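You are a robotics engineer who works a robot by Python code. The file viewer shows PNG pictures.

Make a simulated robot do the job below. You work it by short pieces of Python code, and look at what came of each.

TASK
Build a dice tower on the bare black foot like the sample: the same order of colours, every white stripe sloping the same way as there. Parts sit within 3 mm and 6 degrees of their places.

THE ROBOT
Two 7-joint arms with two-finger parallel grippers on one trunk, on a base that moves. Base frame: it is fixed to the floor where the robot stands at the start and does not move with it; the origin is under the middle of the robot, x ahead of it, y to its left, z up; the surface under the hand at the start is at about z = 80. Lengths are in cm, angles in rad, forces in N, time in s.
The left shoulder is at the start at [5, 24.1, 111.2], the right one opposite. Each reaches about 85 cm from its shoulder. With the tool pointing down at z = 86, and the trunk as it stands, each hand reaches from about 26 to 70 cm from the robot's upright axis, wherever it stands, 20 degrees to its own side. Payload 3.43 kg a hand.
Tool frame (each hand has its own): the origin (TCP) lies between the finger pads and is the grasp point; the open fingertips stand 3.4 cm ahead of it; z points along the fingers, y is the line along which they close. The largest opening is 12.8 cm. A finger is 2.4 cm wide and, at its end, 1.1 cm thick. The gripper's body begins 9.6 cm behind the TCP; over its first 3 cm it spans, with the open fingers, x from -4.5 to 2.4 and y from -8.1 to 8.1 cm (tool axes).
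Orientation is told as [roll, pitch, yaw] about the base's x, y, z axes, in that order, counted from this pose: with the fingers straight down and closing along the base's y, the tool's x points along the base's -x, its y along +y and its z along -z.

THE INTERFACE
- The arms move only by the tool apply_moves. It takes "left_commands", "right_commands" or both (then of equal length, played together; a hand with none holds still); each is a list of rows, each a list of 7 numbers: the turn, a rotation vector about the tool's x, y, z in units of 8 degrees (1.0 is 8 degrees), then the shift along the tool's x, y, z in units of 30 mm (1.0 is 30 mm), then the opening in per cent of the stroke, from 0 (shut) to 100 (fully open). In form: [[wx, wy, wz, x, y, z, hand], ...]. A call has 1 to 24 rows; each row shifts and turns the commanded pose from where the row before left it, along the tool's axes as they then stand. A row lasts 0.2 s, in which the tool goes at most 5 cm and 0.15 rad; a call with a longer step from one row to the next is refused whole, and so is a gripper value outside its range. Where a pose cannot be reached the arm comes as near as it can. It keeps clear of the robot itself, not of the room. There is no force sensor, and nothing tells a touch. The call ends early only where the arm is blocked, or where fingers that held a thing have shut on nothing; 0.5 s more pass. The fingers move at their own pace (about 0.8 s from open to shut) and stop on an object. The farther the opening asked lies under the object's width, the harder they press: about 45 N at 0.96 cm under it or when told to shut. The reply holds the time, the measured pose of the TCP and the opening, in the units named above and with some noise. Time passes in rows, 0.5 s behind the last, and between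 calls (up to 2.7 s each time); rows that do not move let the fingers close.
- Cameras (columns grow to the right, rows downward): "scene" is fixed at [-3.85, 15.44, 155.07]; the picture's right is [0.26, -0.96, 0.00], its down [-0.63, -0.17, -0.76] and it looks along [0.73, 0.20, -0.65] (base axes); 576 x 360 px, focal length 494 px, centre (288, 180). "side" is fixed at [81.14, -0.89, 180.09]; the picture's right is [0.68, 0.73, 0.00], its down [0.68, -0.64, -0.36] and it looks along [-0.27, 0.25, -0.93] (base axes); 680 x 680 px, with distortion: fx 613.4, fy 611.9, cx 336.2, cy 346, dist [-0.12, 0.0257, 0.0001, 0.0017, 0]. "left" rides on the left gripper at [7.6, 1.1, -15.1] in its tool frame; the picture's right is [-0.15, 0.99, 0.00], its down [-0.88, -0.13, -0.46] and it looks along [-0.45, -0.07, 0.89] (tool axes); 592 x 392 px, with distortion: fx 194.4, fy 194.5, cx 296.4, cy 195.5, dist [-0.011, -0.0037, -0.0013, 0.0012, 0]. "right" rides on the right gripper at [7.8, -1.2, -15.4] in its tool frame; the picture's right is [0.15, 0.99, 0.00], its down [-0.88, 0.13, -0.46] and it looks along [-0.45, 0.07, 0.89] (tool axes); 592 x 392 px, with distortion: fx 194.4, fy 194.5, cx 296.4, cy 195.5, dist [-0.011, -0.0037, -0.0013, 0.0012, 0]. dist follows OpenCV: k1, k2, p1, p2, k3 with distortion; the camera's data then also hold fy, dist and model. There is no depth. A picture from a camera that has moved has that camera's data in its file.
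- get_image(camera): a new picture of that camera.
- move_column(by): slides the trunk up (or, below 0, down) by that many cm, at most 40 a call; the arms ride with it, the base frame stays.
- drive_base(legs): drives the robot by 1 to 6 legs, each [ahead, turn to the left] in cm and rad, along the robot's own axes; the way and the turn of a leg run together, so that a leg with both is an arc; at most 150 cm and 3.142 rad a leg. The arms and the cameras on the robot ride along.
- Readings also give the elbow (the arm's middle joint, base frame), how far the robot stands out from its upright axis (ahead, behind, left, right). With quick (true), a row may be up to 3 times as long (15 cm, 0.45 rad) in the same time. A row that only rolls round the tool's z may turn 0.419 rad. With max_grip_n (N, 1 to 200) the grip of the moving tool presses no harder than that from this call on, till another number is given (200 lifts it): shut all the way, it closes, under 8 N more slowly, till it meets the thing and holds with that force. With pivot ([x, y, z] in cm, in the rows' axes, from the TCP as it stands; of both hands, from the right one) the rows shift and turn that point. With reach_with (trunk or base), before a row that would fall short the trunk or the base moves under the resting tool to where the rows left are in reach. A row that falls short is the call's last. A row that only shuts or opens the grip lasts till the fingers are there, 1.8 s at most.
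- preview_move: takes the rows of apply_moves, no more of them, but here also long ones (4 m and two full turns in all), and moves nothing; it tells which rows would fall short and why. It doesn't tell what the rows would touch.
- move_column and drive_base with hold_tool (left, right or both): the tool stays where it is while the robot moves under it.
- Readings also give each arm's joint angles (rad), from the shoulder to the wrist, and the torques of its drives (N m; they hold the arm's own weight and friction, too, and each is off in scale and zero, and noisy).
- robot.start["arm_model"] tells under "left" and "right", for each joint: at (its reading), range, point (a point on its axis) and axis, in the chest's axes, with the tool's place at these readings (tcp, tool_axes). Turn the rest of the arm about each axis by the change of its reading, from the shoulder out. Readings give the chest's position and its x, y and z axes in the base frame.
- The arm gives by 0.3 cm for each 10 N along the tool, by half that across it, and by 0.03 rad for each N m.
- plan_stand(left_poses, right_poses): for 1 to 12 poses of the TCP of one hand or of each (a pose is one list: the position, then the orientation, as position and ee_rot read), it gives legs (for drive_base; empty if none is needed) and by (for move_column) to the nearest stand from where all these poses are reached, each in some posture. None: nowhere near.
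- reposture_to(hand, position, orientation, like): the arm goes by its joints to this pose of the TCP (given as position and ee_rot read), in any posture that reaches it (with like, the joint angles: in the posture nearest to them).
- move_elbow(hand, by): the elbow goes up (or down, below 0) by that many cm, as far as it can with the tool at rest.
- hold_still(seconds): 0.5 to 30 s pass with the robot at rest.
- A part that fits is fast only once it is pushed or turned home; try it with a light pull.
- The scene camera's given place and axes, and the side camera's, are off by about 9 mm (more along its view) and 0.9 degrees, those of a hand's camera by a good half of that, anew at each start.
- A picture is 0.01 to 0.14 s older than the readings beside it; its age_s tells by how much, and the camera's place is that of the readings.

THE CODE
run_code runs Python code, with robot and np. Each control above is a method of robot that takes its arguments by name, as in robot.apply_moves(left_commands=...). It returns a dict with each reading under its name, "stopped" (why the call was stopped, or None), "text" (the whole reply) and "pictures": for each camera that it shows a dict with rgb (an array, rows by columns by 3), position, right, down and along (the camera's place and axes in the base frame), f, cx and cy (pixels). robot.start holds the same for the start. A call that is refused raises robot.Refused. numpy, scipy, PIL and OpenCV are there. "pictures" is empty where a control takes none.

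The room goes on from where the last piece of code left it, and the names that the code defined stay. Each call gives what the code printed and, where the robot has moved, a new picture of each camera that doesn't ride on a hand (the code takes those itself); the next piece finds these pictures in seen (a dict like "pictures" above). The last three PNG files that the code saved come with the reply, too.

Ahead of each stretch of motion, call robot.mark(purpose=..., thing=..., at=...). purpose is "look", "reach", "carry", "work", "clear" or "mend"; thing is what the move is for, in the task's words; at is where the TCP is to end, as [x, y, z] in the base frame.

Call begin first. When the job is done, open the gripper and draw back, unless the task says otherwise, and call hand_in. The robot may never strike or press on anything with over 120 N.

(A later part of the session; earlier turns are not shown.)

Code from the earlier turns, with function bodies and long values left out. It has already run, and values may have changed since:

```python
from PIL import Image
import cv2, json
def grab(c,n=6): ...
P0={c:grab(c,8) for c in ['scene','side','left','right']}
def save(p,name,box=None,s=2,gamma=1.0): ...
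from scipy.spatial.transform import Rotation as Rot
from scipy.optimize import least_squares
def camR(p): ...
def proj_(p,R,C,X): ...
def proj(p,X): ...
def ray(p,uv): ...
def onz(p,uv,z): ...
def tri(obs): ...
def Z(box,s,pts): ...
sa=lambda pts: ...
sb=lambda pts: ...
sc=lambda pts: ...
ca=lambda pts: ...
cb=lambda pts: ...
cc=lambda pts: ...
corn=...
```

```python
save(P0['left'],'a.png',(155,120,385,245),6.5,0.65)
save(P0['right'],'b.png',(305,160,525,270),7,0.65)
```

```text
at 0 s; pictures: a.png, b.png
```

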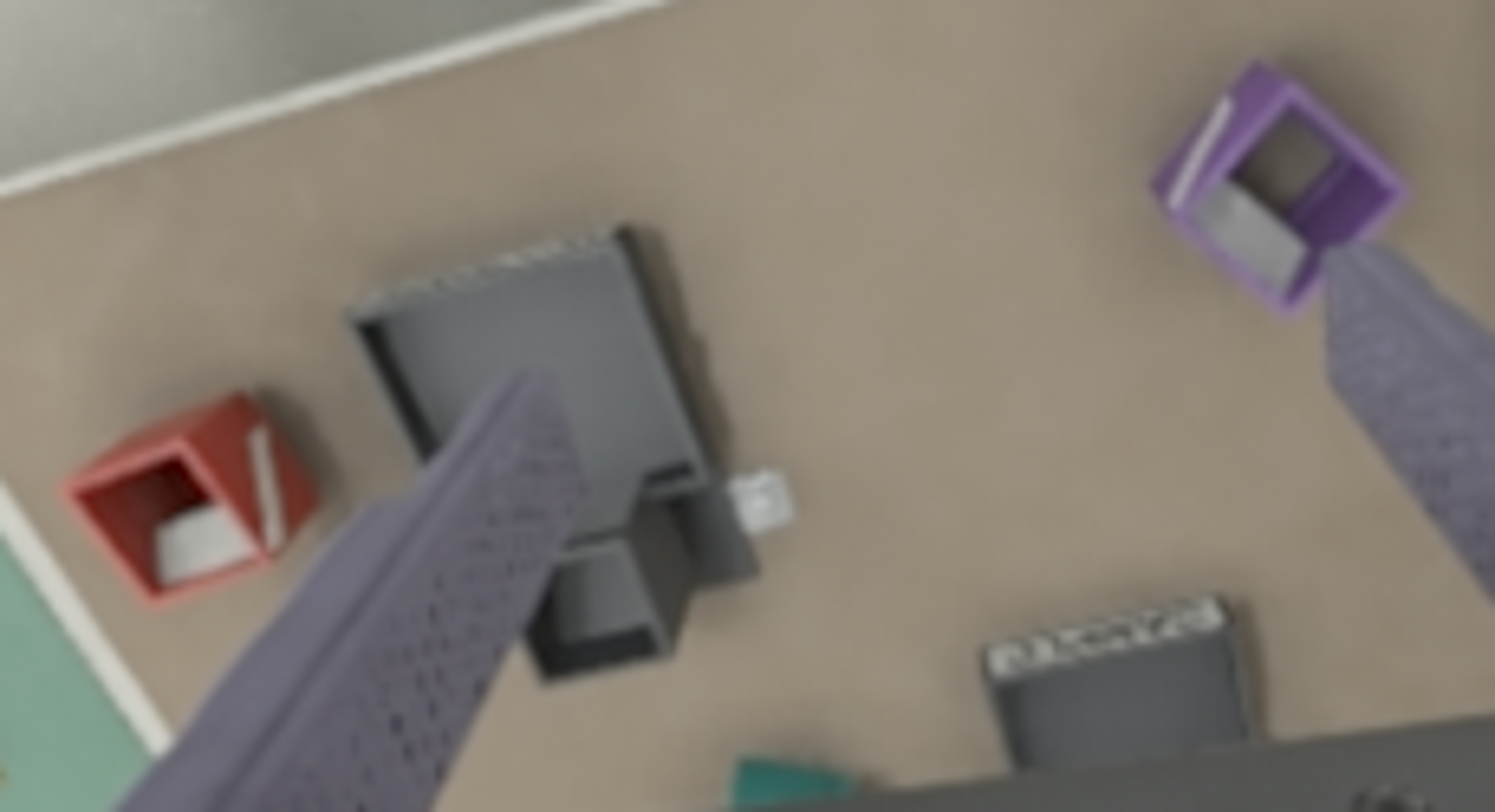

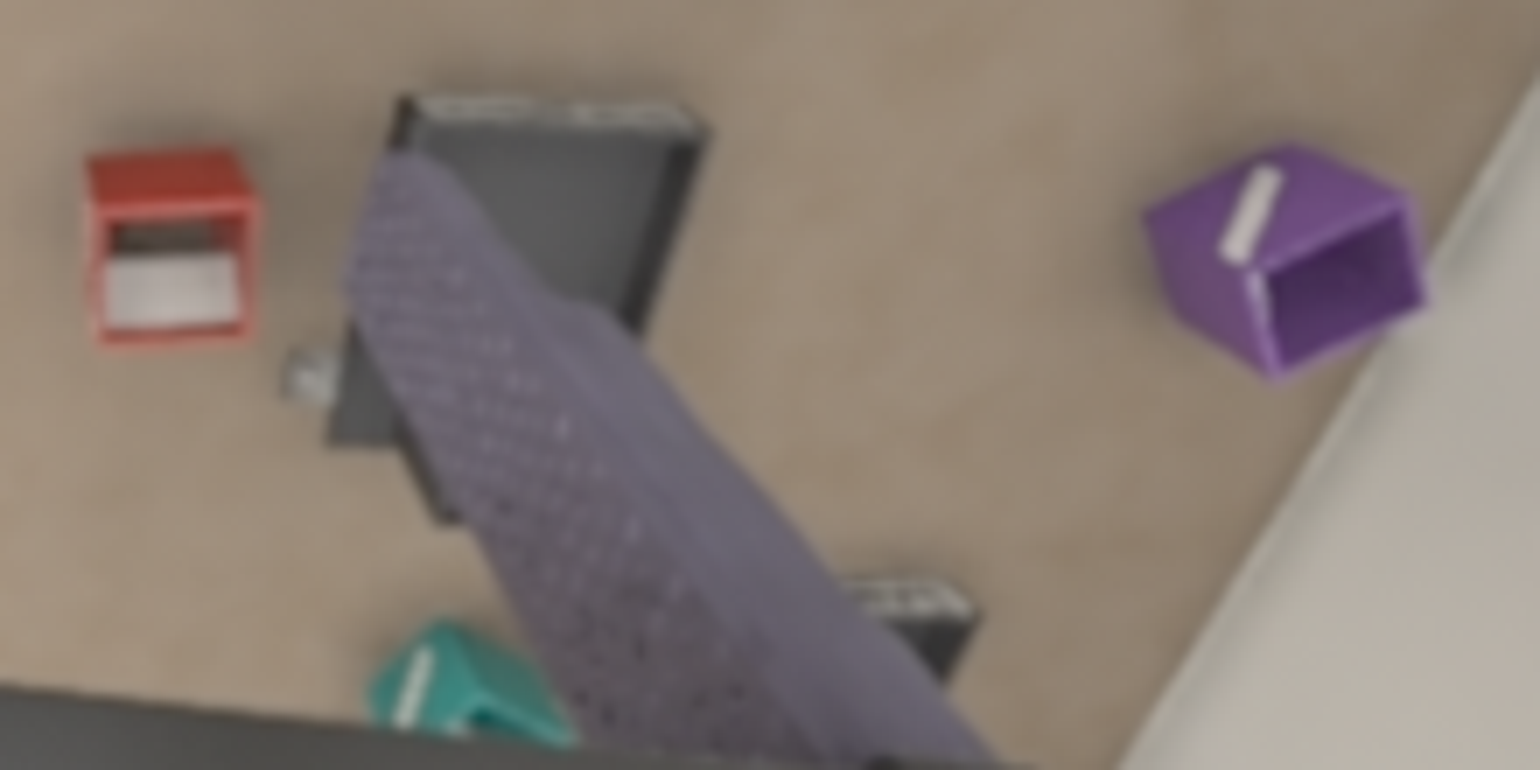

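```python
def mosaic(items,name,cols=2,gamma=0.7):
    tiles=[]
    for p,box,s in items:
        a=255*(np.clip(np.asarray(p['rgb'],float),0,255)/255)**gamma
        im=Image.fromarray(a.round().astype(np.uint8)).crop(box)
        tiles.append(im.resize((int(im.width*s),int(im.height*s)),Image.BICUBIC))
    w=max(t.width for t in tiles);h=max(t.height for t in tiles)
    M=Image.new('RGB',(w*cols,h*((len(tiles)+cols-1)//cols)))
    for i,t in enumerate(tiles): M.paste(t,((i%cols)*w,(i//cols)*h))
    M.save(name)
mosaic([(P0['scene'],(115,185,155,225),10),(P0['scene'],(210,205,250,245),10),(P0['scene'],(410,255,450,295),10),
        (P0['side'],(385,90,425,130),10),(P0['side'],(315,140,355,180),10),(P0['side'],(150,230,190,270),10),(P0['side'],(65,295,105,335),10),
        (P0['left'],(215,165,255,205),10),(P0['left'],(345,145,385,185),10)],'a.png',3)
```

```text
at 0 s; pictures: a.png
```

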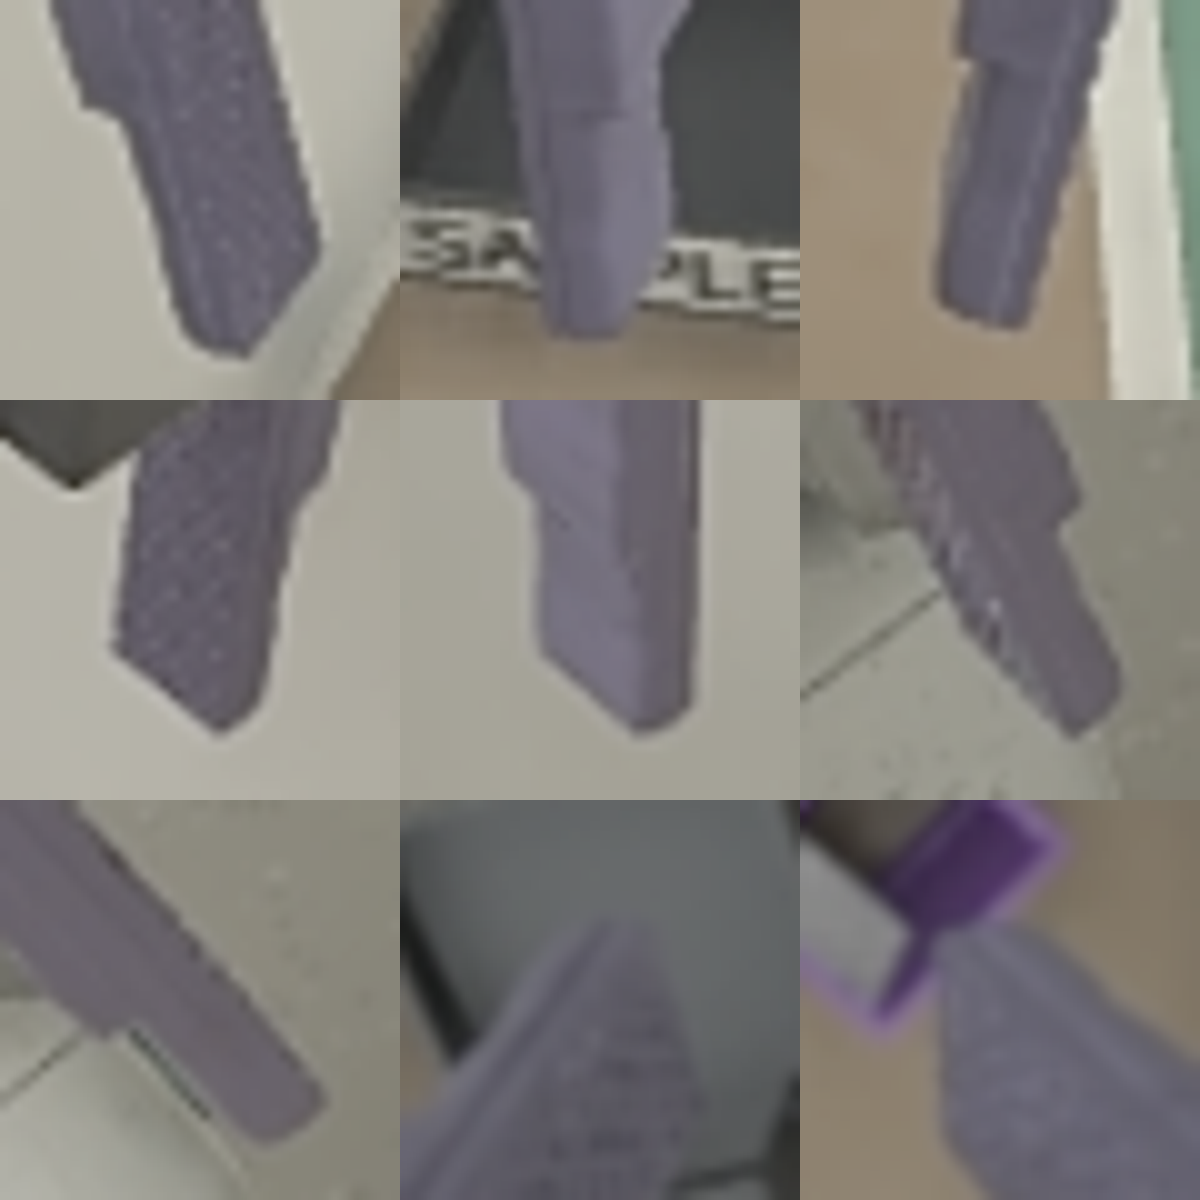

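```python
R0=np.diag([-1.,1,-1])
def toolR(rpy): return Rot.from_euler('xyz',rpy).as_matrix()@R0
st=robot.start
T0={'left':(np.array([40.04,44.36,109.94]),toolR([0,0,0])),'right':(np.array([37.08,3.73,112.1]),toolR([0,0,0]))}
# nominal mounts
for h in ['left','right']:
    L=[]
    for i in range(10):
        r=robot.get_image(camera=h); p=r['pictures'][h]; L.append(np.r_[p['position'],p['right'],p['along']])
    print(r.keys()); print(np.mean(L,0).round(3),np.std(L,0).round(4))
```

```text
dict_keys(['stopped', 'text', 'taken', 'pictures'])
[ 3.2510e+01  4.5320e+01  1.2516e+02  1.4500e-01  9.8900e-01 -3.0000e-03
  4.5200e-01 -6.9000e-02 -8.9000e-01] [0. 0. 0. 0. 0. 0. 0. 0. 0.]
dict_keys(['stopped', 'text', 'taken', 'pictures'])
[ 2.9240e+01  2.5100e+00  1.2753e+02 -1.4700e-01  9.8900e-01  1.0000e-03
  4.5100e-01  6.8000e-02 -8.9000e-01] [0. 0. 0. 0. 0. 0. 0. 0. 0.]
at 0 s; pictures: none, as the robot has not moved
```

```python
MOUNT={}
for h in ['left','right']:
    Rt=toolR(st[h+'_ee_rot']);pt=np.array(st[h+'_position'])
    MOUNT[h]=(Rt.T@(P0[h]['position']-pt),Rt.T@camR(P0[h]))
    print(h,MOUNT[h][0].round(3),MOUNT[h][1].T.round(4))
print(st['left_position'],st['left_ee_rot'])
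```

```text
left [  7.511   0.927 -15.216] [[-0.1443  0.9895  0.0016]
 [-0.8796 -0.1276 -0.4583]
 [-0.4533 -0.0675  0.8888]]
right [  7.909  -1.173 -15.381] [[ 1.482e-01  9.890e-01 -5.000e-04]
 [-8.803e-01  1.317e-01 -4.558e-01]
 [-4.507e-01  6.800e-02  8.901e-01]]
[39.99, 44.37, 109.93] [-0.001, 0.002, -0.001]
at 0 s; pictures: none, as the robot has not moved
```

```python
def ortho(M):
    u,s,vt=np.linalg.svd(M); return u@vt
MOUNT={'left':(np.array([7.6,1.1,-15.1]),MOUNT['left'][1]),'right':(np.array([7.8,-1.2,-15.4]),MOUNT['right'][1])}
VIEWS={'scene':dict(cam='scene',p=P0['scene']),'side':dict(cam='side',p=P0['side']),
       'L0':dict(cam='left',p=P0['left'],T=T0['left']),'R0':dict(cam='right',p=P0['right'],T=T0['right'])}
def Rz(a): return np.array([[np.cos(a),-np.sin(a),0],[np.sin(a),np.cos(a),0],[0,0,1]])
def campose(V,q):
    c=V['cam']; d=q['cam_'+c]; dR=Rot.from_rotvec(d[3:]).as_matrix()
    if c in('scene','side'):
        return camR(P0[c])@dR, P0[c]['position']+d[:3]
    pt,Rt=V['T']; m,Rm=MOUNT[c]
    return Rt@Rm@dR, pt+Rt@(m+d[:3])
def vproj(V,q,X):
    R,C=campose(V,q); return proj_(V['p'],R,C,X)
SG=[(1,1),(1,-1),(-1,-1),(-1,1)]
def loc(q,o,x,y,z): 
    a=q[o]; return np.array([a[0],a[1],0])+Rz(a[2])@np.array([x,y,z])
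def top(o,i,bottom=False):
    def f(q):
        zt=q['zt'][0];W=q['W'][0]/2
        if o=='foot': z=zt+q['hf'][0]
        elif o=='yellow': z=zt+q['sp'][0]+q['hy'][0];W=q['Wy'][0]/2
        elif o=='samp': z=zt+q['hf'][0]+4*q['H'][0]+q['hy'][0];W=q['Wy'][0]/2
        else: z=zt+q['sp'][0]+q['H'][0]
        if bottom: z=zt+q['sp'][0];W=q['W'][0]/2
        return loc(q,o,SG[i][0]*W,SG[i][1]*W,z)
    return f
def slev(i,k): return lambda q: loc(q,'samp',SG[i][0]*q['W'][0]/2,SG[i][1]*q['W'][0]/2,q['zt'][0]+q['hf'][0]+k*q['H'][0])
def tray(o,s,up=1): return lambda q: loc(q,o,q['tray'][0],s*q['tray'][1],q['zt'][0]+up*q['tray'][2])
def screw(o,s): return lambda q: loc(q,o,q['screw'][0],s*q['screw'][1],q['zt'][0]+q['screw'][2])
def fing(T,sx,sy,w=12.8): return lambda q: T[0]+T[1]@np.array([sx*q['fing'][0],sy*(w/2+q['fing'][1]),q['fing'][2]])
rad=np.radians
Q=dict(cam_scene=np.zeros(6),cam_side=np.zeros(6),cam_left=np.zeros(6),cam_right=np.zeros(6),
 zt=[80.],W=[5.6],H=[4.8],sp=[0.6],hf=[6.],hy=[4.],Wy=[7.9],tray=[-12.5,5.45,2.2],screw=[0,6.7,0.3],fing=[1.2,0,3.4],
 foot=[55.2,27.8,rad(5.5)],samp=[75.9,49,rad(5.5)],red=[49.2,13.3,rad(11)],teal=[70.9,32,rad(-25)],orange=[85.2,29.3,rad(11)],yellow=[81.8,14.1,rad(28.5)],purple=[44,55,rad(-45)])
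Q={k:np.array(v,float) for k,v in Q.items()}
OBS=[]
def add(v,fs,uvs,s=0.4):
    for f,uv in zip(fs,uvs): OBS.append((v,f,np.array(uv,float),s))
corn['purple']=(corn['purple'][0], sc([(284,102),(279,255),(94,244),(102,92)]))
for k in ['foot','red','teal','orange','yellow','purple','sy']:
    o='samp' if k=='sy' else k
    add('scene',[top(o,i) for i in range(4)],corn[k][0]); add('side',[top(o,i) for i in range(4)],corn[k][1])
for v,j in(('scene',0),('side',1)):
    add(v,[tray('foot',1),tray('foot',-1)],corn['tray'][j]); add(v,[tray('samp',1),tray('samp',-1)],corn['stray'][j]); add(v,[screw('foot',1),screw('foot',-1)],corn['screws'][j])
add('scene',[tray('foot',1,0),tray('foot',-1,0)],ca([(84,842),(638,926)]))
add('side',[tray('foot',-1,0)],sa([(420,510)])); add('side',[tray('samp',-1,0),screw('samp',-1)],sc([(337,932),(652,1222)]))
add('scene',[tray('samp',-1,0),screw('samp',-1)],cc([(789,1038),(895,806)]))
add('scene',[slev(2,k) for k in range(5)],cc([(768,724),(762,616),(755,504),(748,386),(740,263)]),0.5)
add('side',[slev(2,k) for k in range(5)],sc([(712,991),(759,926),(812,853),(869,773),(932,684)]))
add('side',[slev(1,k) for k in range(5)],sc([(874,1118),(929,1056),(992,988),(1060,912),(1135,829)]))
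add('scene',[top('red',2,1),top('red',3,1)],ca([(1258,873),(968,862)]))
add('scene',[top('teal',2,1),top('teal',3,1),top('orange',2,1),top('orange',3,1),top('yellow',3,1),top('yellow',2,1)],cb([(301,851),(93,729),(640,425),(399,416),(1083,647),(1318,602)]),0.5)
add('side',[top('red',1,1)],sa([(347,1090)])); add('side',[top('teal',1,1),top('teal',2,1),top('orange',1,1),top('orange',2,1)],sb([(441,432),(353,222),(906,954),(700,816)]),0.5)
add('side',[top('purple',1,1),top('purple',2,1)],sc([(260,339),(82,329)]),0.5)
la=lambda pts:Z((155,120),6.5,pts); rb=lambda pts:Z((305,160),7,pts)
add('L0',[top('red',i) for i in range(4)],la([(273,558),(152,606),(62,490),(184,438)]))
add('L0',[top('purple',i) for i in range(4)],la([(1411,190),(1291,316),(1172,218),(1292,92)]))
add('L0',[top('foot',0),top('foot',1),top('foot',3),tray('foot',-1),screw('foot',1),top('purple',3,1),top('purple',2,1),top('red',3,1)],la([(673,656),(541,688),(630,535),(346,318),(762,501),(1258,60),(1148,184),(246,391)]),0.5)
add('R0',[top('red',i) for i in range(4)],rb([(253,340),(96,347),(94,207),(260,199)]))
add('R0',[top('purple',i) for i in range(4)],rb([(1432,305),(1272,383),(1250,268),(1412,192)]))
add('R0',[tray('foot',1),tray('foot',-1,0),tray('samp',1),top('red',2,1),top('red',3,1),top('purple',2,1),top('purple',3,1),top('teal',2,1)],rb([(713,128),(400,92),(983,612),(84,156),(236,148),(1141,213),(1292,141),(443,617)]),0.6)
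TL,TR=T0['left'],T0['right']
add('scene',[fing(TL,1,1),fing(TL,-1,1)],Z((115,185),10,[(248,358),(323,255)]),0.6)
add('scene',[fing(TL,1,-1)],Z((210,205),10,[(151,336)]),0.6); add('scene',[fing(TR,1,1)],Z((410,255),10,[(227,329)]),0.6)
add('side',[fing(TL,1,1),fing(TL,-1,1)],Z((385,90),10,[(110,250),(220,338)]),0.6)
add('side',[fing(TL,-1,-1)],Z((315,140),10,[(293,308)]),0.6)
add('side',[fing(TR,1,1),fing(TR,-1,1)],Z((150,230),10,[(163,228),(272,342)]),0.6)
add('side',[fing(TR,-1,-1)],Z((65,295),10,[(330,303)]),0.6)
add('L0',[fing(TL,1,-1),fing(TL,-1,-1)],Z((215,165),10,[(238,115),(308,298)]),0.7)
add('L0',[fing(TL,1,1),fing(TL,-1,1)],Z((345,145),10,[(135,135),(145,340)]),0.7)
add('R0',[fing(TR,1,1),fing(TR,-1,1)],rb([(382,152),(343,295)]),0.7)
add('R0',[fing(TR,1,-1),fing(TR,-1,-1)],Z((0,0),2.5,[(590,411),(590,462)]),0.8)
PRI={'cam_scene':(np.zeros(6),np.r_[[0.8]*3,[0.012]*3]),'cam_side':(np.zeros(6),np.r_[[0.8]*3,[0.012]*3]),
     'cam_left':(np.zeros(6),np.r_[[0.4]*3,[0.007]*3]),'cam_right':(np.zeros(6),np.r_[[0.4]*3,[0.007]*3]),
     'fing':(np.array([1.2,0,3.4]),np.array([0.05,0.05,0.05]))}
def pack(q,keys): return np.concatenate([q[k] for k in keys])
def unpack(x,q,keys):
    q=dict(q);i=0
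    for k in keys: n=len(q[k]);q[k]=x[i:i+n];i+=n
    return q
def res_pts(q):
    r=[];cp={v:campose(V,q) for v,V in VIEWS.items()}
    for v,f,uv,s in OBS:
        r.append((proj_(VIEWS[v]['p'],*cp[v],f(q))[0]-uv)/s)
    return np.concatenate(r)
def solve(q,keys,resf,show=True):
    def F(x):
        qq=unpack(x,q,keys)
        return np.concatenate([resf(qq)]+[(qq[k]-PRI[k][0])/PRI[k][1] for k in keys if k in PRI])
    s=least_squares(F,pack(q,keys),loss='soft_l1',f_scale=2,x_scale='jac')
    qq=unpack(s.x,q,keys); sd=unpack(np.sqrt(np.diag(np.linalg.pinv(s.jac.T@s.jac))),q,keys)
    if show:
        print('rms',np.sqrt(np.mean(s.fun**2)))
        for k in keys: print(k,qq[k].round(4),'+-',sd[k].round(3))
    return qq
np.set_printoptions(suppress=True,linewidth=160)
Q=solve(Q,list(Q),res_pts)
r=res_pts(Q).reshape(-1,2)
for o,e in zip(OBS,r):
    if np.linalg.norm(e)>2: print(o[0],o[2].round(1),(e*o[3]).round(2))
```

```text
rms 0.7315117746275357
cam_scene [-0.5411  0.7795  0.558   0.0204 -0.0107 -0.0003] +- [0.099 0.142 0.131 0.002 0.002 0.001]
cam_side [-0.1942  0.3943  0.033  -0.0103 -0.0019 -0.0084] +- [0.151 0.158 0.141 0.001 0.002 0.001]
cam_left [ 0.5514 -0.2094 -1.4695 -0.0048 -0.0012  0.0122] +- [0.086 0.084 0.105 0.003 0.002 0.002]
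cam_right [ 0.3783 -0.1835 -0.1034 -0.0006  0.0006  0.0006] +- [0.089 0.062 0.131 0.003 0.002 0.002]
zt [79.8643] +- [0.123]
W [5.5976] +- [0.016]
H [4.8275] +- [0.017]
sp [0.6068] +- [0.074]
hf [6.2992] +- [0.08]
hy [4.0219] +- [0.046]
Wy [7.826] +- [0.03]
tray [-12.4384   5.4437   2.4535] +- [0.037 0.024 0.082]
screw [-0.0656  6.6837  0.3908] +- [0.045 0.035 0.094]
fing [1.1811 0.091  3.4149] +- [0.022 0.025 0.05 ]
foot [55.9976 28.5894  0.103 ] +- [0.051 0.046 0.003]
samp [75.9702 49.7153  0.1024] +- [0.073 0.079 0.003]
red [50.1726 13.9972  0.2121] +- [0.053 0.041 0.005]
teal [71.5185 32.7498 -0.4166] +- [0.07  0.066 0.006]
orange [85.6985 30.2184  0.2051] +- [0.089 0.082 0.007]
yellow [82.4495 15.0315  0.5085] +- [0.089 0.077 0.005]
purple [44.6383 55.7882  0.7512] +- [0.06  0.074 0.006]
scene [143.2 295.2] [-0.47  0.76]
L0 [353.8 134.2] [ 0.19 -1.43]
R0 [483.6 198.3] [-0.74  0.61]
at 0 s; pictures: none, as the robot has not moved
```

```python
def cal(V,q=None):
    R,C=campose(V,q or Q); p=dict(V['p']); p['position']=C;p['right'],p['down'],p['along']=R.T; return p
C={v:cal(V) for v,V in VIEWS.items()}
print('table corners side',[onz(C['side'],uv,79.9).round(1) for uv in [(412,152),(661,328),(180,377),(0,557),(448,612)]])
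print('table R0',[onz(C['R0'],(u/2.5,v/2.5),79.9).round(1) for u,v in [(1340,383),(720,350),(0,320)]])
print('feet R0',[onz(C['R0'],(u/2.5,v/2.5),3).round(1) for u,v in [(415,297),(230,317),(960,325),(1100,363)]])
print('baseboard R0',[onz(C['R0'],(u/2.5,v/2.5),0).round(1) for u,v in [(1068,0),(990,315)]],[onz(C['R0'],(u/2.5,v/2.5),8).round(1) for u,v in [(1096,0),(1012,320)]])
print('baseboard L0',[onz(C['L0'],(u/2.5,v/2.5),0).round(1) for u,v in [(788,0),(826,235)]],[onz(C['L0'],(u/2.5,v/2.5),8).round(1) for u,v in [(803,0),(840,232)]])
print('wheels R0',[onz(C['R0'],(u/2.5,v/2.5),10).round(1) for u,v in [(615,145),(690,152),(785,172),(860,182)]])
save(P0['side'],'a.png',(0,0,680,450),2.2,0.8)
save(P0['scene'],'b.png',None,2.5,0.8)
```

```text
table corners side [array([32.7, 65. , 79.9]), array([90.7, 71.3, 79.9]), array([39.1,  1.5, 79.9]), array([ 43.1, -39.6,  79.9]), array([96.9,  8.2, 79.9])]
table R0 [array([32.3, 64.4, 79.9]), array([38.6,  1.8, 79.9]), array([ 45.6, -69.3,  79.9])]
feet R0 [array([ 52.4, -73.6,   3. ]), array([  63.6, -120.8,    3. ]), array([39.4, 58.6,  3. ]), array([42.9, 97.4,  3. ])]
baseboard R0 [array([-23. ,  59.9,  -0. ]), array([36.2, 66.5, -0. ])] [array([-20.7,  61.5,   8. ]), array([36. , 68.1,  8. ])]
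baseboard L0 [array([-7.1, 60.9,  0. ]), array([34.9, 65. ,  0. ])] [array([-4.2, 62.6,  8. ]), array([34.6, 66.8,  8. ])]
wheels R0 [array([ 15.8, -25.1,  10. ]), array([ 14.8, -10.1,  10. ]), array([15.3,  9.5, 10. ]), array([14.7, 25.1, 10. ])]
at 0 s; pictures: a.png, b.png
```

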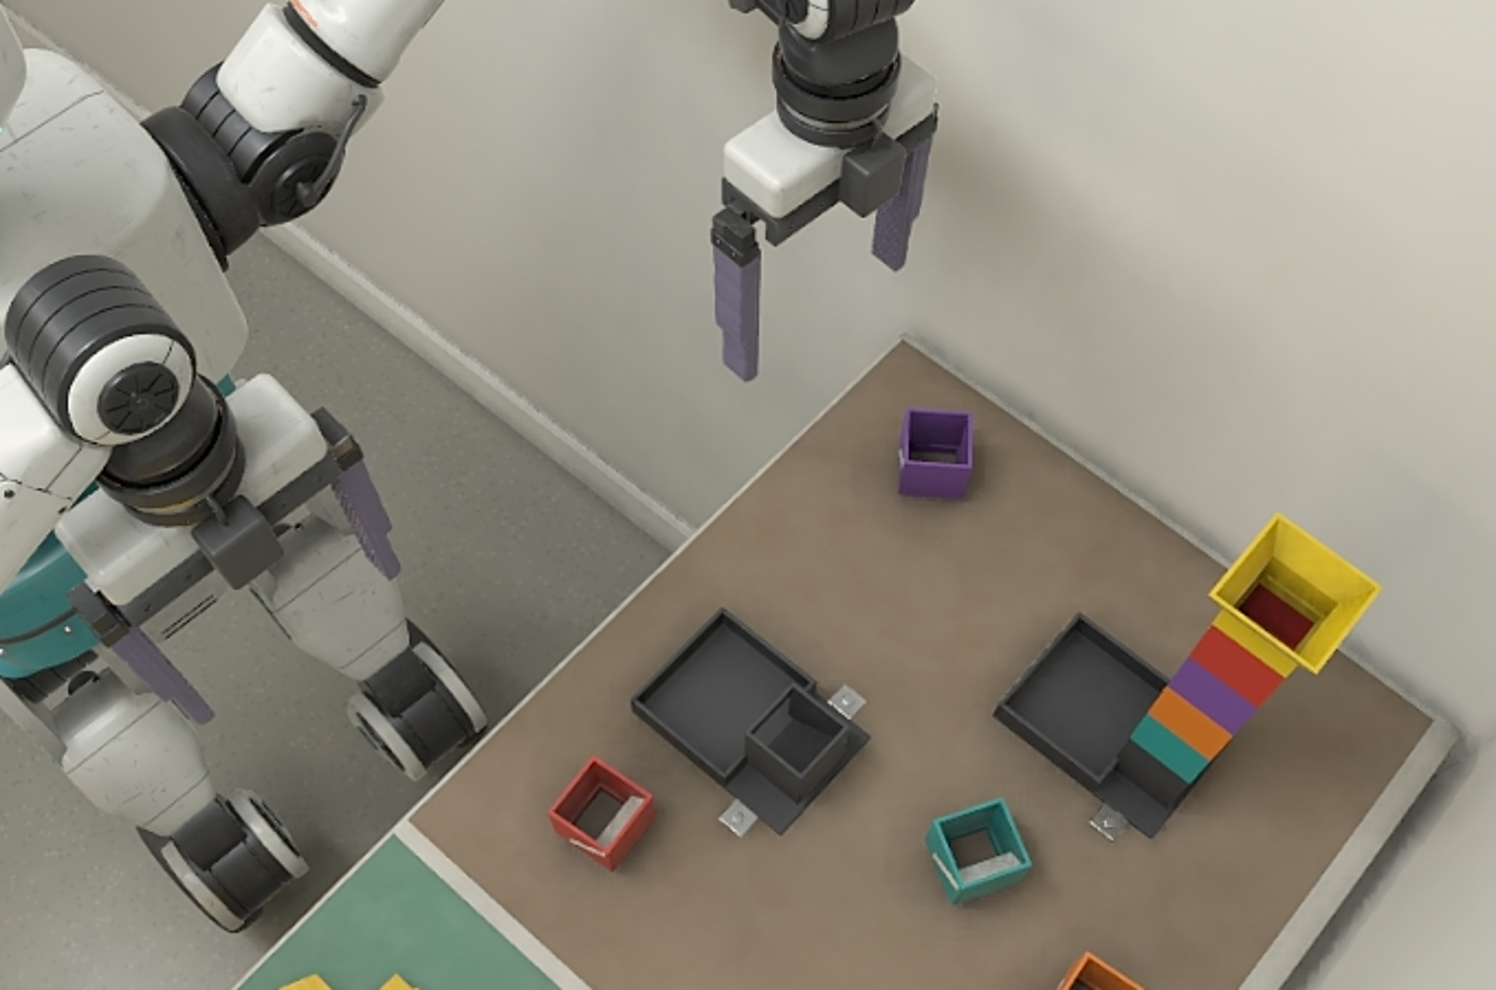

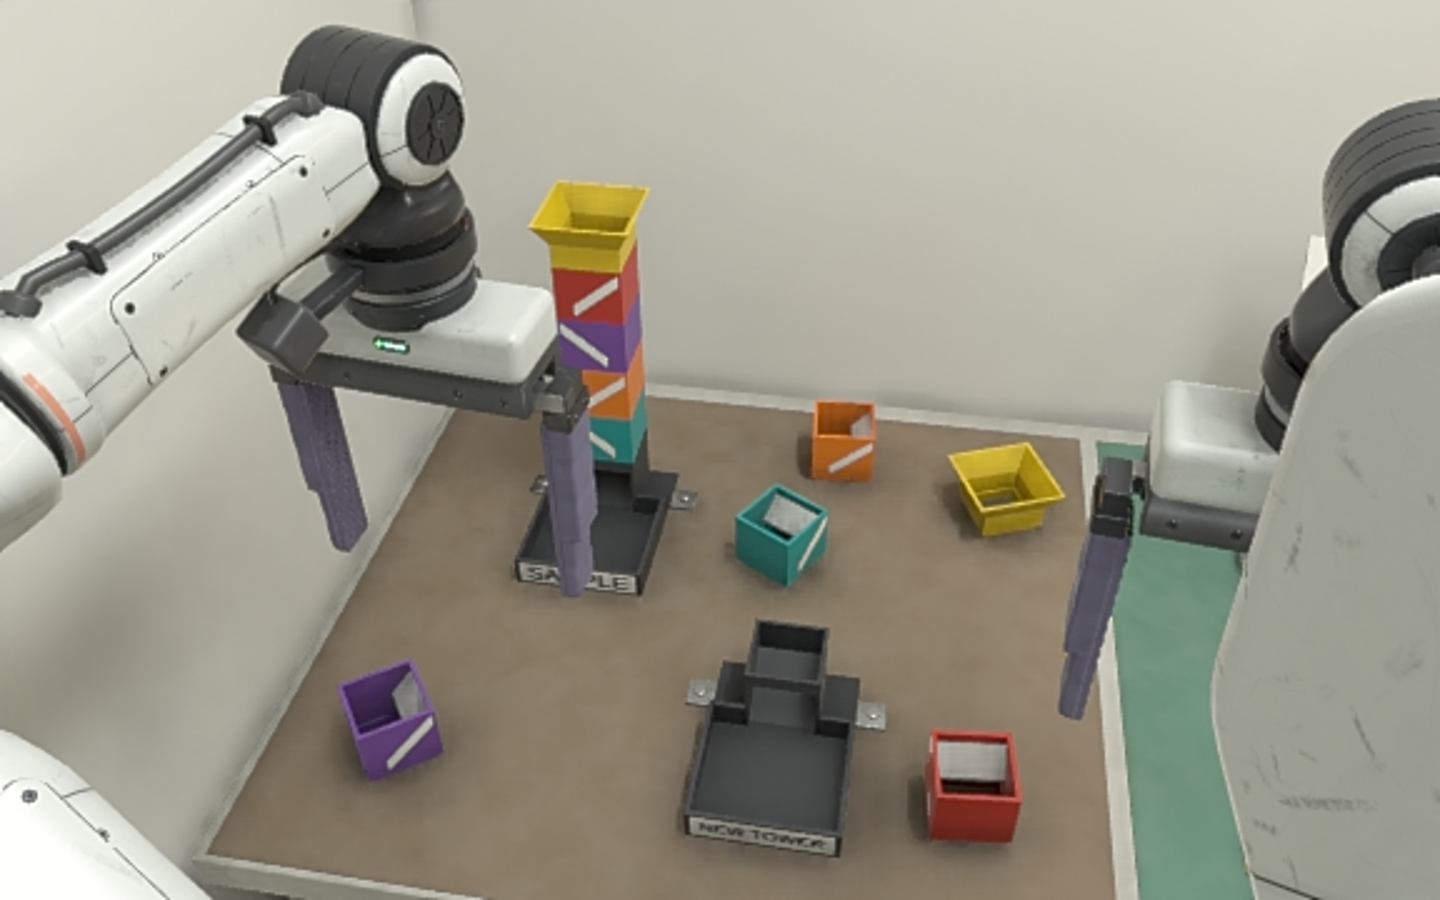

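```python
poses=[[71.5,32.7,84.5,0,0,rad(-23.9)],[56,28.6,90,0,0,rad(95.9)],[85.7,30.2,84.5,0,0,rad(11.7)],[56,28.6,95,0,0,rad(5.9)],
       [44.6,55.8,84.5,0,0,rad(-47)],[56,28.6,100,0,0,rad(95.9)],[50.2,14,84.5,0,0,rad(102)],[56,28.6,105,0,0,rad(5.9)],[82.4,15,84,0,0,rad(29)],[56,28.6,112,0,0,rad(5.9)]]
r=robot.plan_stand(left_poses=poses);print(r)
r=robot.preview_move(left_commands=[[0,0,0,-1,-1,1,80]]*3);print(r)
# kinematics
AM=robot.start['arm_model']
def fk(h,q,full=False):
    m=AM[h];R=np.eye(3);t=np.zeros(3);pts=[]
    for a0,p,ax,qi in zip(m['at'],m['point'],m['axis'],q):
        p=np.array(p);ax=np.array(ax)/np.linalg.norm(ax)
        pts.append(R@p+t)
        Ri=Rot.from_rotvec(ax*(qi-a0)).as_matrix()
        t=R@(p-Ri@p)+t;R=R@Ri
    out=R@np.array(m['tcp'])+t,R@np.array(m['tool_axes']).T
    return out+(np.array(pts),) if full else out
print(fk('left',np.zeros(7),True))
import time
```

```text
{'stopped': None, 'text': 'legs: [[0.0, 0.464], [16.77, 0.0], [0.0, -0.988]]\nby: -10.0', 'legs': [[0.0, 0.464], [16.77, 0.0], [0.0, -0.988]], 'by': -10.0, 'pictures': {}}
{'stopped': None, 'text': 'every row is in reach', 'every row is in reach': '', 'pictures': {}}
(array([  5.03161041,  24.11041033, -84.60753637]), array([[-0.99999999,  0.00019842,  0.00008708],
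       [ 0.00019838,  1.00000003, -0.00008294],
       [-0.00008713, -0.00008293, -1.00000004]]), array([[  5.        ,  17.67      ,   0.        ],
       [  5.        ,  24.11      ,   0.        ],
       [  5.00603812,  24.10408693,  -9.30260332],
       [  7.00648743,  24.10529164, -31.00783083],
       [  5.01618092,  24.10759722, -40.60316171],
       [  5.02535423,  24.11495796, -61.0075353 ],
       [  5.02822264,  24.10648209, -66.50753711]]))
at 0 s; pictures: scene, side
```

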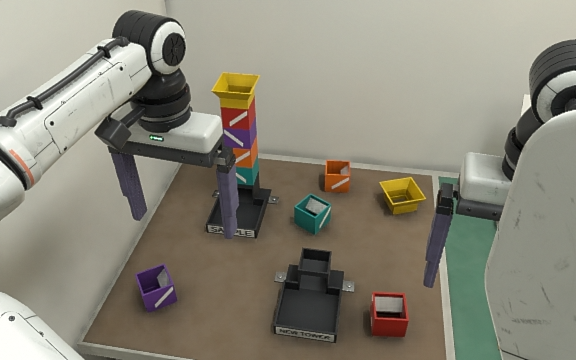

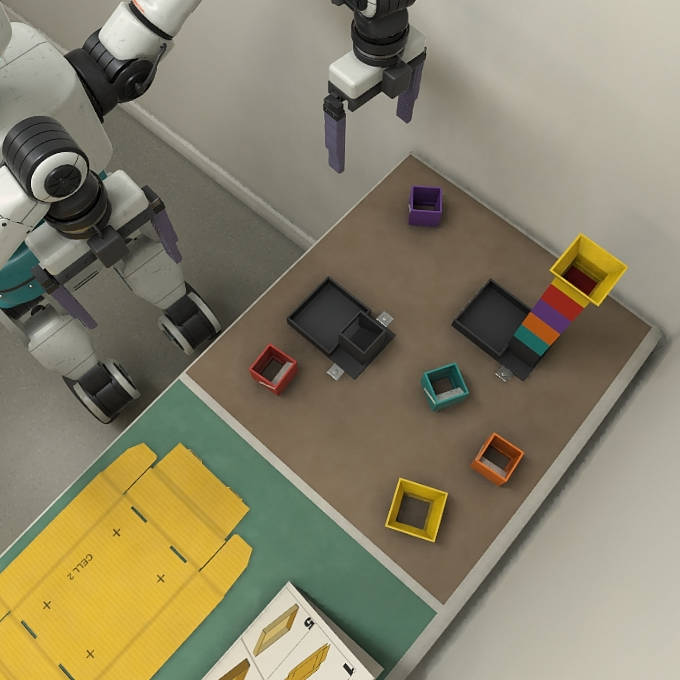

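```python
robot.mark(purpose="reach",thing="teal storey",at=[71.5,32.7,84.9])
r=robot.drive_base(legs=[[7.5,-0.35]])
print(r['text'])
LAST=r
P1={c:grab(c,6) for c in ['scene','side','left','right']}
print(P1['scene']['position'],P1['left']['position'])
save(P1['left'],'a.png',None,2.5,0.7)
```

```text
time: 1.8
left_position: [60.25, 26.66, 110.11]
left_ee_rot: [0.001, -0.002, -0.352]
left_gripper_width: 12.82
left_joint angles: [-0.225, 2.168, 0.426, 1.557, 2.155, -1.709, 0.223]
left_joint torques: [7.67, 9.17, 5.85, -2.61, 0.12, 0.06, -0.04]
left_elbow: [34.35, 41.35, 128.29]
right_position: [43.45, -10.37, 112.08]
right_ee_rot: [0.0, 0.001, -0.349]
right_gripper_width: 12.81
right_joint angles: [1.918, 0.024, -1.168, 1.408, -1.262, 2.011, -1.616]
right_joint torques: [12.23, 1.85, 5.59, -0.78, 0.1, -0.37, 0.09]
right_elbow: [31.23, -34.3, 122.48]
trunk travel left (down, up): [-28.3, 11.8]
robot x, y, heading: [7.19, -1.08, -0.353]
stands out: [44.5, 28.0, 56.0, 30.0]
chest position: [7.27, -1.14, 111.17]
chest axes: [[0.9391, -0.3437, -0.0001], [0.3437, 0.9391, 0.0002], [0.0001, -0.0002, 1.0]]
[ -3.85  15.44 155.07] [ 53.35  30.24 125.16]
at 2 s; pictures: scene, side, a.png
```

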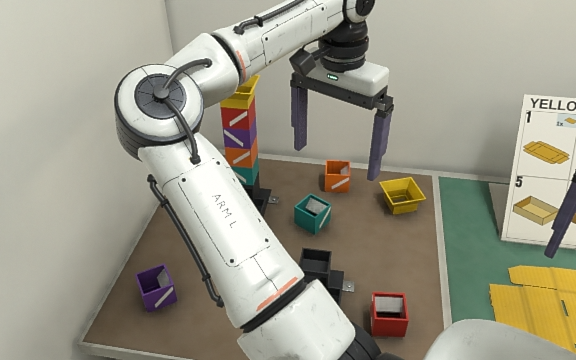

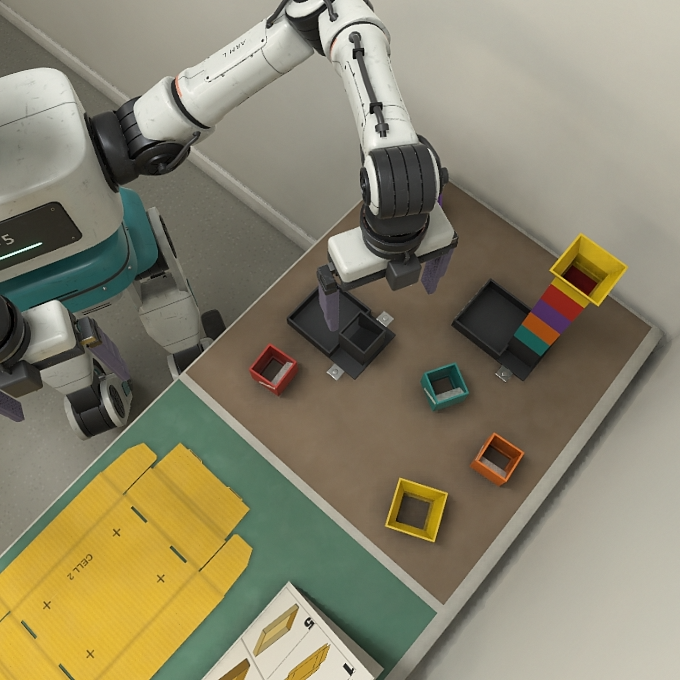

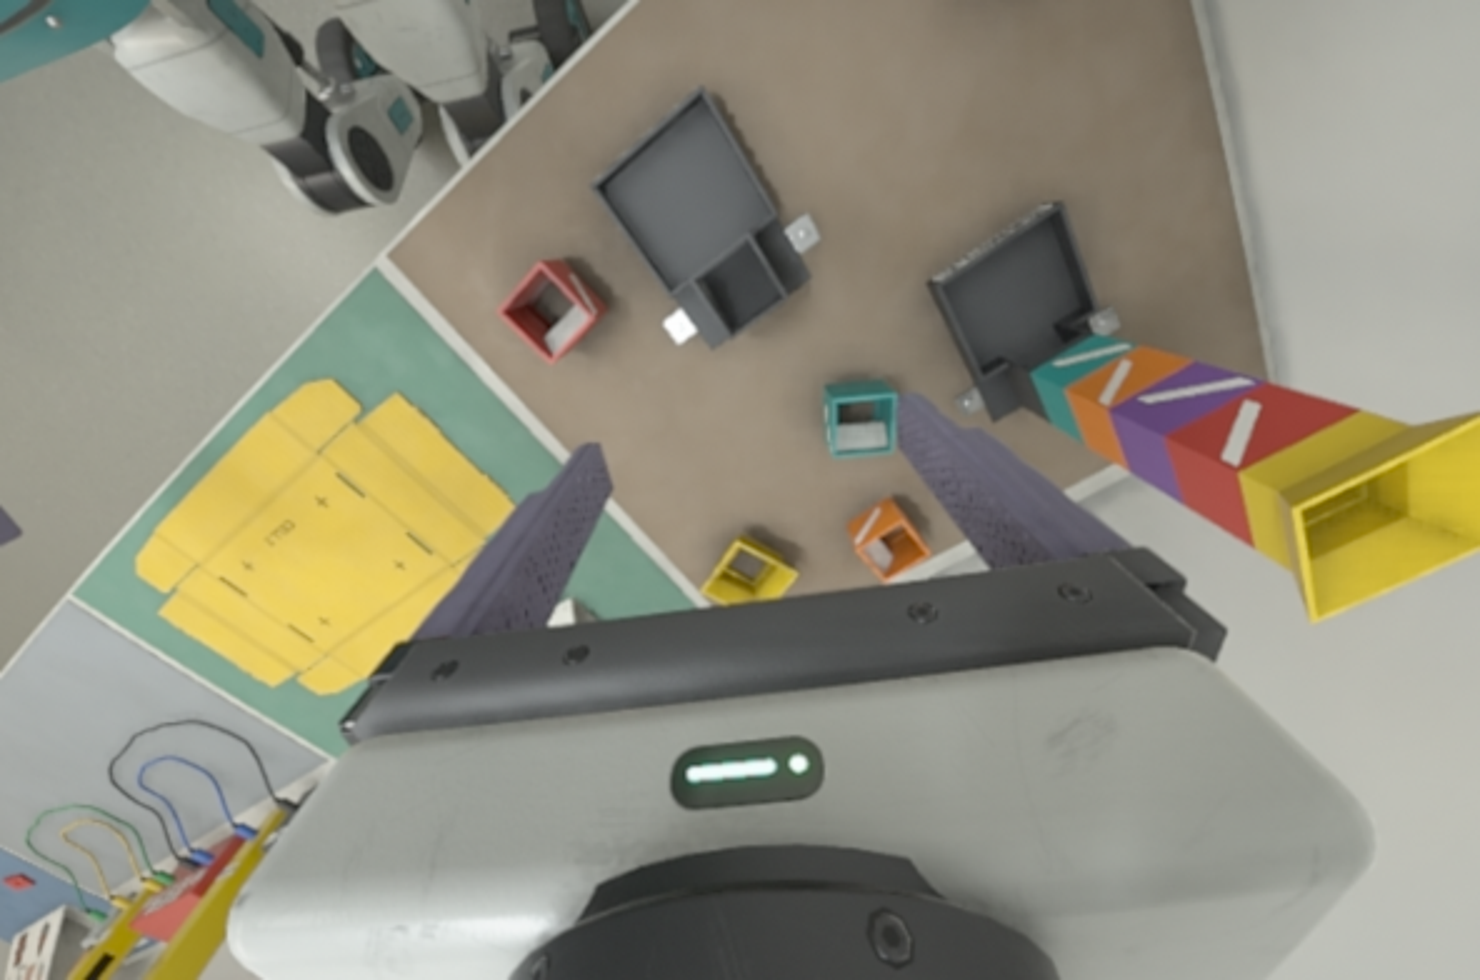

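```python
from scipy.ndimage import map_coordinates
from scipy.special import ndtr
def tool_from(r,p=None):
    pt=np.array(r['left_position'],float);Rt=toolR(r['left_ee_rot'])
    if p is not None:
        R2=camR(p)@MOUNT['left'][1].T; p2=p['position']-R2@MOUNT['left'][0]
        pt=(pt+p2)/2;Rt=ortho(Rt+R2)
    return pt,Rt
# exact nominal mount rotation: right axis has no z part
al=np.array([-0.4523,-0.068,0.8893]);al/=np.linalg.norm(al);ri=np.array([al[1],-al[0],0]);ri/=np.linalg.norm(ri)
print(ri,np.cross(al,ri))
MOUNT['left']=(MOUNT['left'][0],np.array([ri,np.cross(al,ri),al]).T)
def toolpose(V,q):
    pt,Rt=V['T']
    k=V.get('dk')
    if k: d=q[k]; pt=pt+d[:3]; Rt=Rot.from_rotvec(d[3:]).as_matrix()@Rt
    return pt,Rt
def campose(V,q):
    c=V['cam']; d=q['cam_'+c]; dR=Rot.from_rotvec(d[3:]).as_matrix()
    if c in('scene','side'): return CR0[c]@dR, P0[c]['position']+d[:3]
    pt,Rt=toolpose(V,q); m,Rm=MOUNT[c]
    return Rt@Rm@dR, pt+Rt@(m+d[:3])
CR0={c:camR(P0[c]) for c in('scene','side')}
def addview(name,p,T,w,cam='left'):
    VIEWS[name]=dict(cam=cam,p=p,T=T,dk='d_'+name,w=w)
    Q['d_'+name]=np.zeros(6);PRI['d_'+name]=(np.zeros(6),np.r_[[0.07]*3,[0.0015]*3])
addview('L0',P0['left'],T0['left'],12.8);addview('R0',P0['right'],T0['right'],12.8,'right')
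addview('L1',P1['left'],tool_from(LAST,P1['left']),12.8)
addview('R1',P1['right'],(np.array(LAST['right_position']),toolR(LAST['right_ee_rot'])),12.8,'right')
# objects: name -> (kind, pose function giving R and top centre)
OBJ={}
def flat(k,zf): return lambda q:(Rz(q[k][2]),np.array([q[k][0],q[k][1],zf(q)]))
for k in ['red','teal','orange','purple']: OBJ[k]=('box',flat(k,lambda q:q['zt'][0]+q['sp'][0]+q['H'][0]))
OBJ['yellow']=('fun',flat('yellow',lambda q:q['zt'][0]+q['sp'][0]+q['hy'][0]))
OBJ['foot']=('foot',flat('foot',lambda q:q['zt'][0]+q['hf'][0]))
for i in range(1,5): OBJ['s%d'%i]=('mid',flat('samp',lambda q,i=i:q['zt'][0]+q['hf'][0]+i*q['H'][0]))
OBJ['s5']=('fun',flat('samp',lambda q:q['zt'][0]+q['hf'][0]+4*q['H'][0]+q['hy'][0]))
def traypose(k):
    def f(q):
        R=Rz(q[k][2]); return R,np.array([q[k][0],q[k][1],q['zt'][0]+q['tray'][2]])+R@np.array([(q['tray'][0]-2.5)/2,0,0])
    return f
OBJ['tray']=('tray',traypose('foot'));OBJ['stray']=('tray',traypose('samp'))
def dims(kind,q):
    if kind=='fun': return np.array([q['Wy'][0]/2,q['Wy'][0]/2,q['hy'][0]])
    if kind=='tray': return np.array([(-2.5-q['tray'][0])/2,q['tray'][1],q['tray'][2]])
    return np.array([q['W'][0]/2,q['W'][0]/2,q['H'][0]])
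def opts(o,q,N):
    kind,f=OBJ[o];R,t=f(q); return (np.atleast_2d(N)*dims(kind,q))@R.T+t
def edges(o,q,Cc):
    kind,f=OBJ[o];R,t=f(q);D=dims(kind,q);c=R.T@(Cc-t);E=[]
    s=q['W'][0]/q['Wy'][0] if kind=='fun' else 1
    fv=[]
    for i in range(4):
        a=np.array(SG[i]+(0,),float);b=np.array(SG[(i+1)%4]+(0,),float);n=(a+b)/2
        fv.append((c@n-abs(D@n)*s)/np.linalg.norm(c))
    for i in range(4):
        a=np.array(SG[i]+(0,),float);b=np.array(SG[(i+1)%4]+(0,),float);n=(a+b)/2;dn=np.array([0,0,-1.])
        if kind=='tray':
            if i>0:E.append((a,b,-n*0.3/D))
            continue
        if kind!='mid': E.append((a,b,-n*0.3/D))
        if kind!='foot' and fv[i]>0.12: E.append((a*s+dn,b*s+dn,None))
        if max(fv[i],fv[i-1])>0.12 and not(0<min(fv[i],fv[i-1])<0.12):
            E.append((a*s+dn*(0.6 if kind=='fun' else 0),a*s+dn*(0.7 if kind=='foot' else 1),None))
    return E
def hitbox(Cc,X,R,t,lo,hi):
    o=R.T@(Cc-t);d=R.T@(X-Cc);d=np.where(abs(d)<1e-9,1e-9,d)
    a=(lo-o)/d;b=(hi-o)/d;t0=np.minimum(a,b).max();t1=np.maximum(a,b).min()
    return t0<t1 and t0<1-1e-3 and t1>0
def occl(q,present,hands):
    B=[]
    for o in present:
        kind,f=OBJ[o];R,t=f(q);D=dims(kind,q)
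        if kind=='tray':continue
        if kind=='fun':
            w=q['W'][0]/2-.03
            B.append((R,t,np.array([-w,-w,-D[2]+.03]),np.array([w,w,-.03])))
            for fr in(0.05,0.3,0.6):
                ww=D[0]-(D[0]-w)*fr;B.append((R,t,np.array([-ww,-ww,-2*fr]),np.array([ww,ww,-.03])))
        else: B.append((R,t,np.array([-D[0],-D[1],-D[2]])+.03,np.array([D[0],D[1],0])-.03))
    for (pt,Rt),w in hands:
        for s in(1,-1):
            y=sorted([s*(w/2-.03),s*(w/2+1.4)]);B.append((Rt,pt,np.array([-1.35,y[0],-10]),np.array([1.35,y[1],3.55])))
            y=sorted([s*(w/2),s*(w/2+1.9)]);B.append((Rt,pt,np.array([-1.35,y[0],-10]),np.array([1.35,y[1],0.5])))
        B.append((Rt,pt,np.array([-4.5,-8.3,-17]),np.array([2.5,8.3,-9.4])))
    return B
SIG={'left':0.8,'right':1.0,'scene':0.55,'side':0.6}
EOBS={}
def measure(v,objs,present,q,rng=1.5,hands=None):
    V=VIEWS[v];R,Cc=campose(V,q);img=np.asarray(V['p']['rgb'],float);pr=lambda X:proj_(V['p'],R,Cc,X)
    if hands is None: hands=[(toolpose(V,q),V['w'])] if 'T' in V else ([(toolpose(VIEWS[V['hand']],q),VIEWS[V['hand']]['w'])] if 'hand' in V else [])
    B=occl(q,present,hands);sg=SIG[V['cam']];Hh,Ww=img.shape[:2]
    for o in objs:
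        out=[]
        for a,b,inn in edges(o,q,Cc):
            ua,ub=pr(opts(o,q,[a,b]));L=np.linalg.norm(ub-ua)
            if L<9 or L>600:continue
            n=int(min(7,max(1,(L-6)//5)))
            for fr in (3+(np.arange(n)+.5)*(L-6)/n)/L:
                N=a+(b-a)*fr;X=opts(o,q,N)[0]
                if ((X-Cc)@R)[2]<0.45*np.linalg.norm(X-Cc):continue
                Xs=opts(o,q,[N-(b-a)*2.5/L,N+(b-a)*2.5/L])
                if any(hitbox(Cc,x,*bx) for bx in B for x in Xs):continue
                u=pr(X)[0];tg=pr(opts(o,q,N+(b-a)*.01))[0]-u;tg/=np.linalg.norm(tg);nn=np.array([-tg[1],tg[0]])
                if not(6<u[0]<Ww-6 and 6<u[1]<Hh-6):continue
                d=0
                if inn is not None:
                    d=(pr(opts(o,q,N+inn))[0]-u)@nn
                    if d<0:nn=-nn;d=-d
                m=1.2+1.5*sg;s=np.arange(-m,d+m+.01,.25)
                A=[np.ones_like(s),ndtr(s/sg)]+([ndtr((s-d)/sg)] if inn is not None else [])
                A=np.array(A).T;Pm=np.eye(len(s))-A@np.linalg.pinv(A)
                ds=np.arange(-rng,rng+.01,.1);ts=np.linspace(-2,2,5)
                G=u+(ds[:,None,None,None]+s[None,:,None,None])*nn+ts[None,None,:,None]*tg
                prof=np.stack([map_coordinates(img[...,c],[G[...,1]-.5,G[...,0]-.5],order=1,mode='nearest').mean(2) for c in range(3)],-1)
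                e=(np.einsum('ij,djc->dic',Pm,prof)**2).sum((1,2));tot=((prof-prof.mean(1,keepdims=True))**2).sum((1,2))
                sc_=e/(tot+1e-6);i=sc_.argmin()
                if i in(0,len(ds)-1) or sc_[i]>0.15 or np.sqrt(tot[i]/len(s))<6:continue
                out.append((N,nn,u+ds[i]*nn,0.3+2*sc_[i]))
        if out: EOBS[(v,o)]=[np.array(x) for x in zip(*out)]
        else: EOBS.pop((v,o),None)
def res_edges(q,sel=None):
    r=[];cp={}
    for (v,o),(N,nn,u,s) in EOBS.items():
        if sel and not sel(v,o):continue
        if v not in cp: cp[v]=campose(VIEWS[v],q)
        r.append(((proj_(VIEWS[v]['p'],*cp[v],opts(o,q,N))-u)*nn).sum(1)/s)
    return np.concatenate(r)
from PIL import ImageDraw
def overlay(v,objs,name,box=None,s=None,q=None,gamma=0.7,dots=True,mar=15):
    q=q or Q;V=VIEWS[v];R,Cc=campose(V,q)
    segs=[proj_(V['p'],R,Cc,opts(o,q,[a,b])) for o in objs for a,b,_ in edges(o,q,Cc)]
    if box is None:
        A=np.concatenate(segs);box=tuple(np.r_[A.min(0)-mar,A.max(0)+mar].astype(int))
    if s is None: s=int(min(14,1300/max(box[2]-box[0],box[3]-box[1])))
    save(V['p'],name,box,s,gamma);im=Image.open(name);D=ImageDraw.Draw(im);b0=np.array(box[:2])
    for sg in segs: D.line([tuple(x) for x in (sg-b0)*s],fill=(0,255,0),width=1)
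    if dots:
        for o in objs:
            if (v,o) in EOBS:
                for u in (EOBS[(v,o)][2]-b0)*s: D.ellipse([u[0]-2,u[1]-2,u[0]+2,u[1]+2],fill=(255,0,255))
    im.save(name);return box,s
ALL=list(OBJ)
VIEWS['scene']['hand']='L0';VIEWS['side']['hand']='L0'
overlay('L1',ALL,'a.png',(190,25,592,260),3.7)
```

```text
[-0.14867187  0.98888658  0.        ] [-0.87939319 -0.13221034 -0.45737079]
at 2 s; pictures: a.png
```

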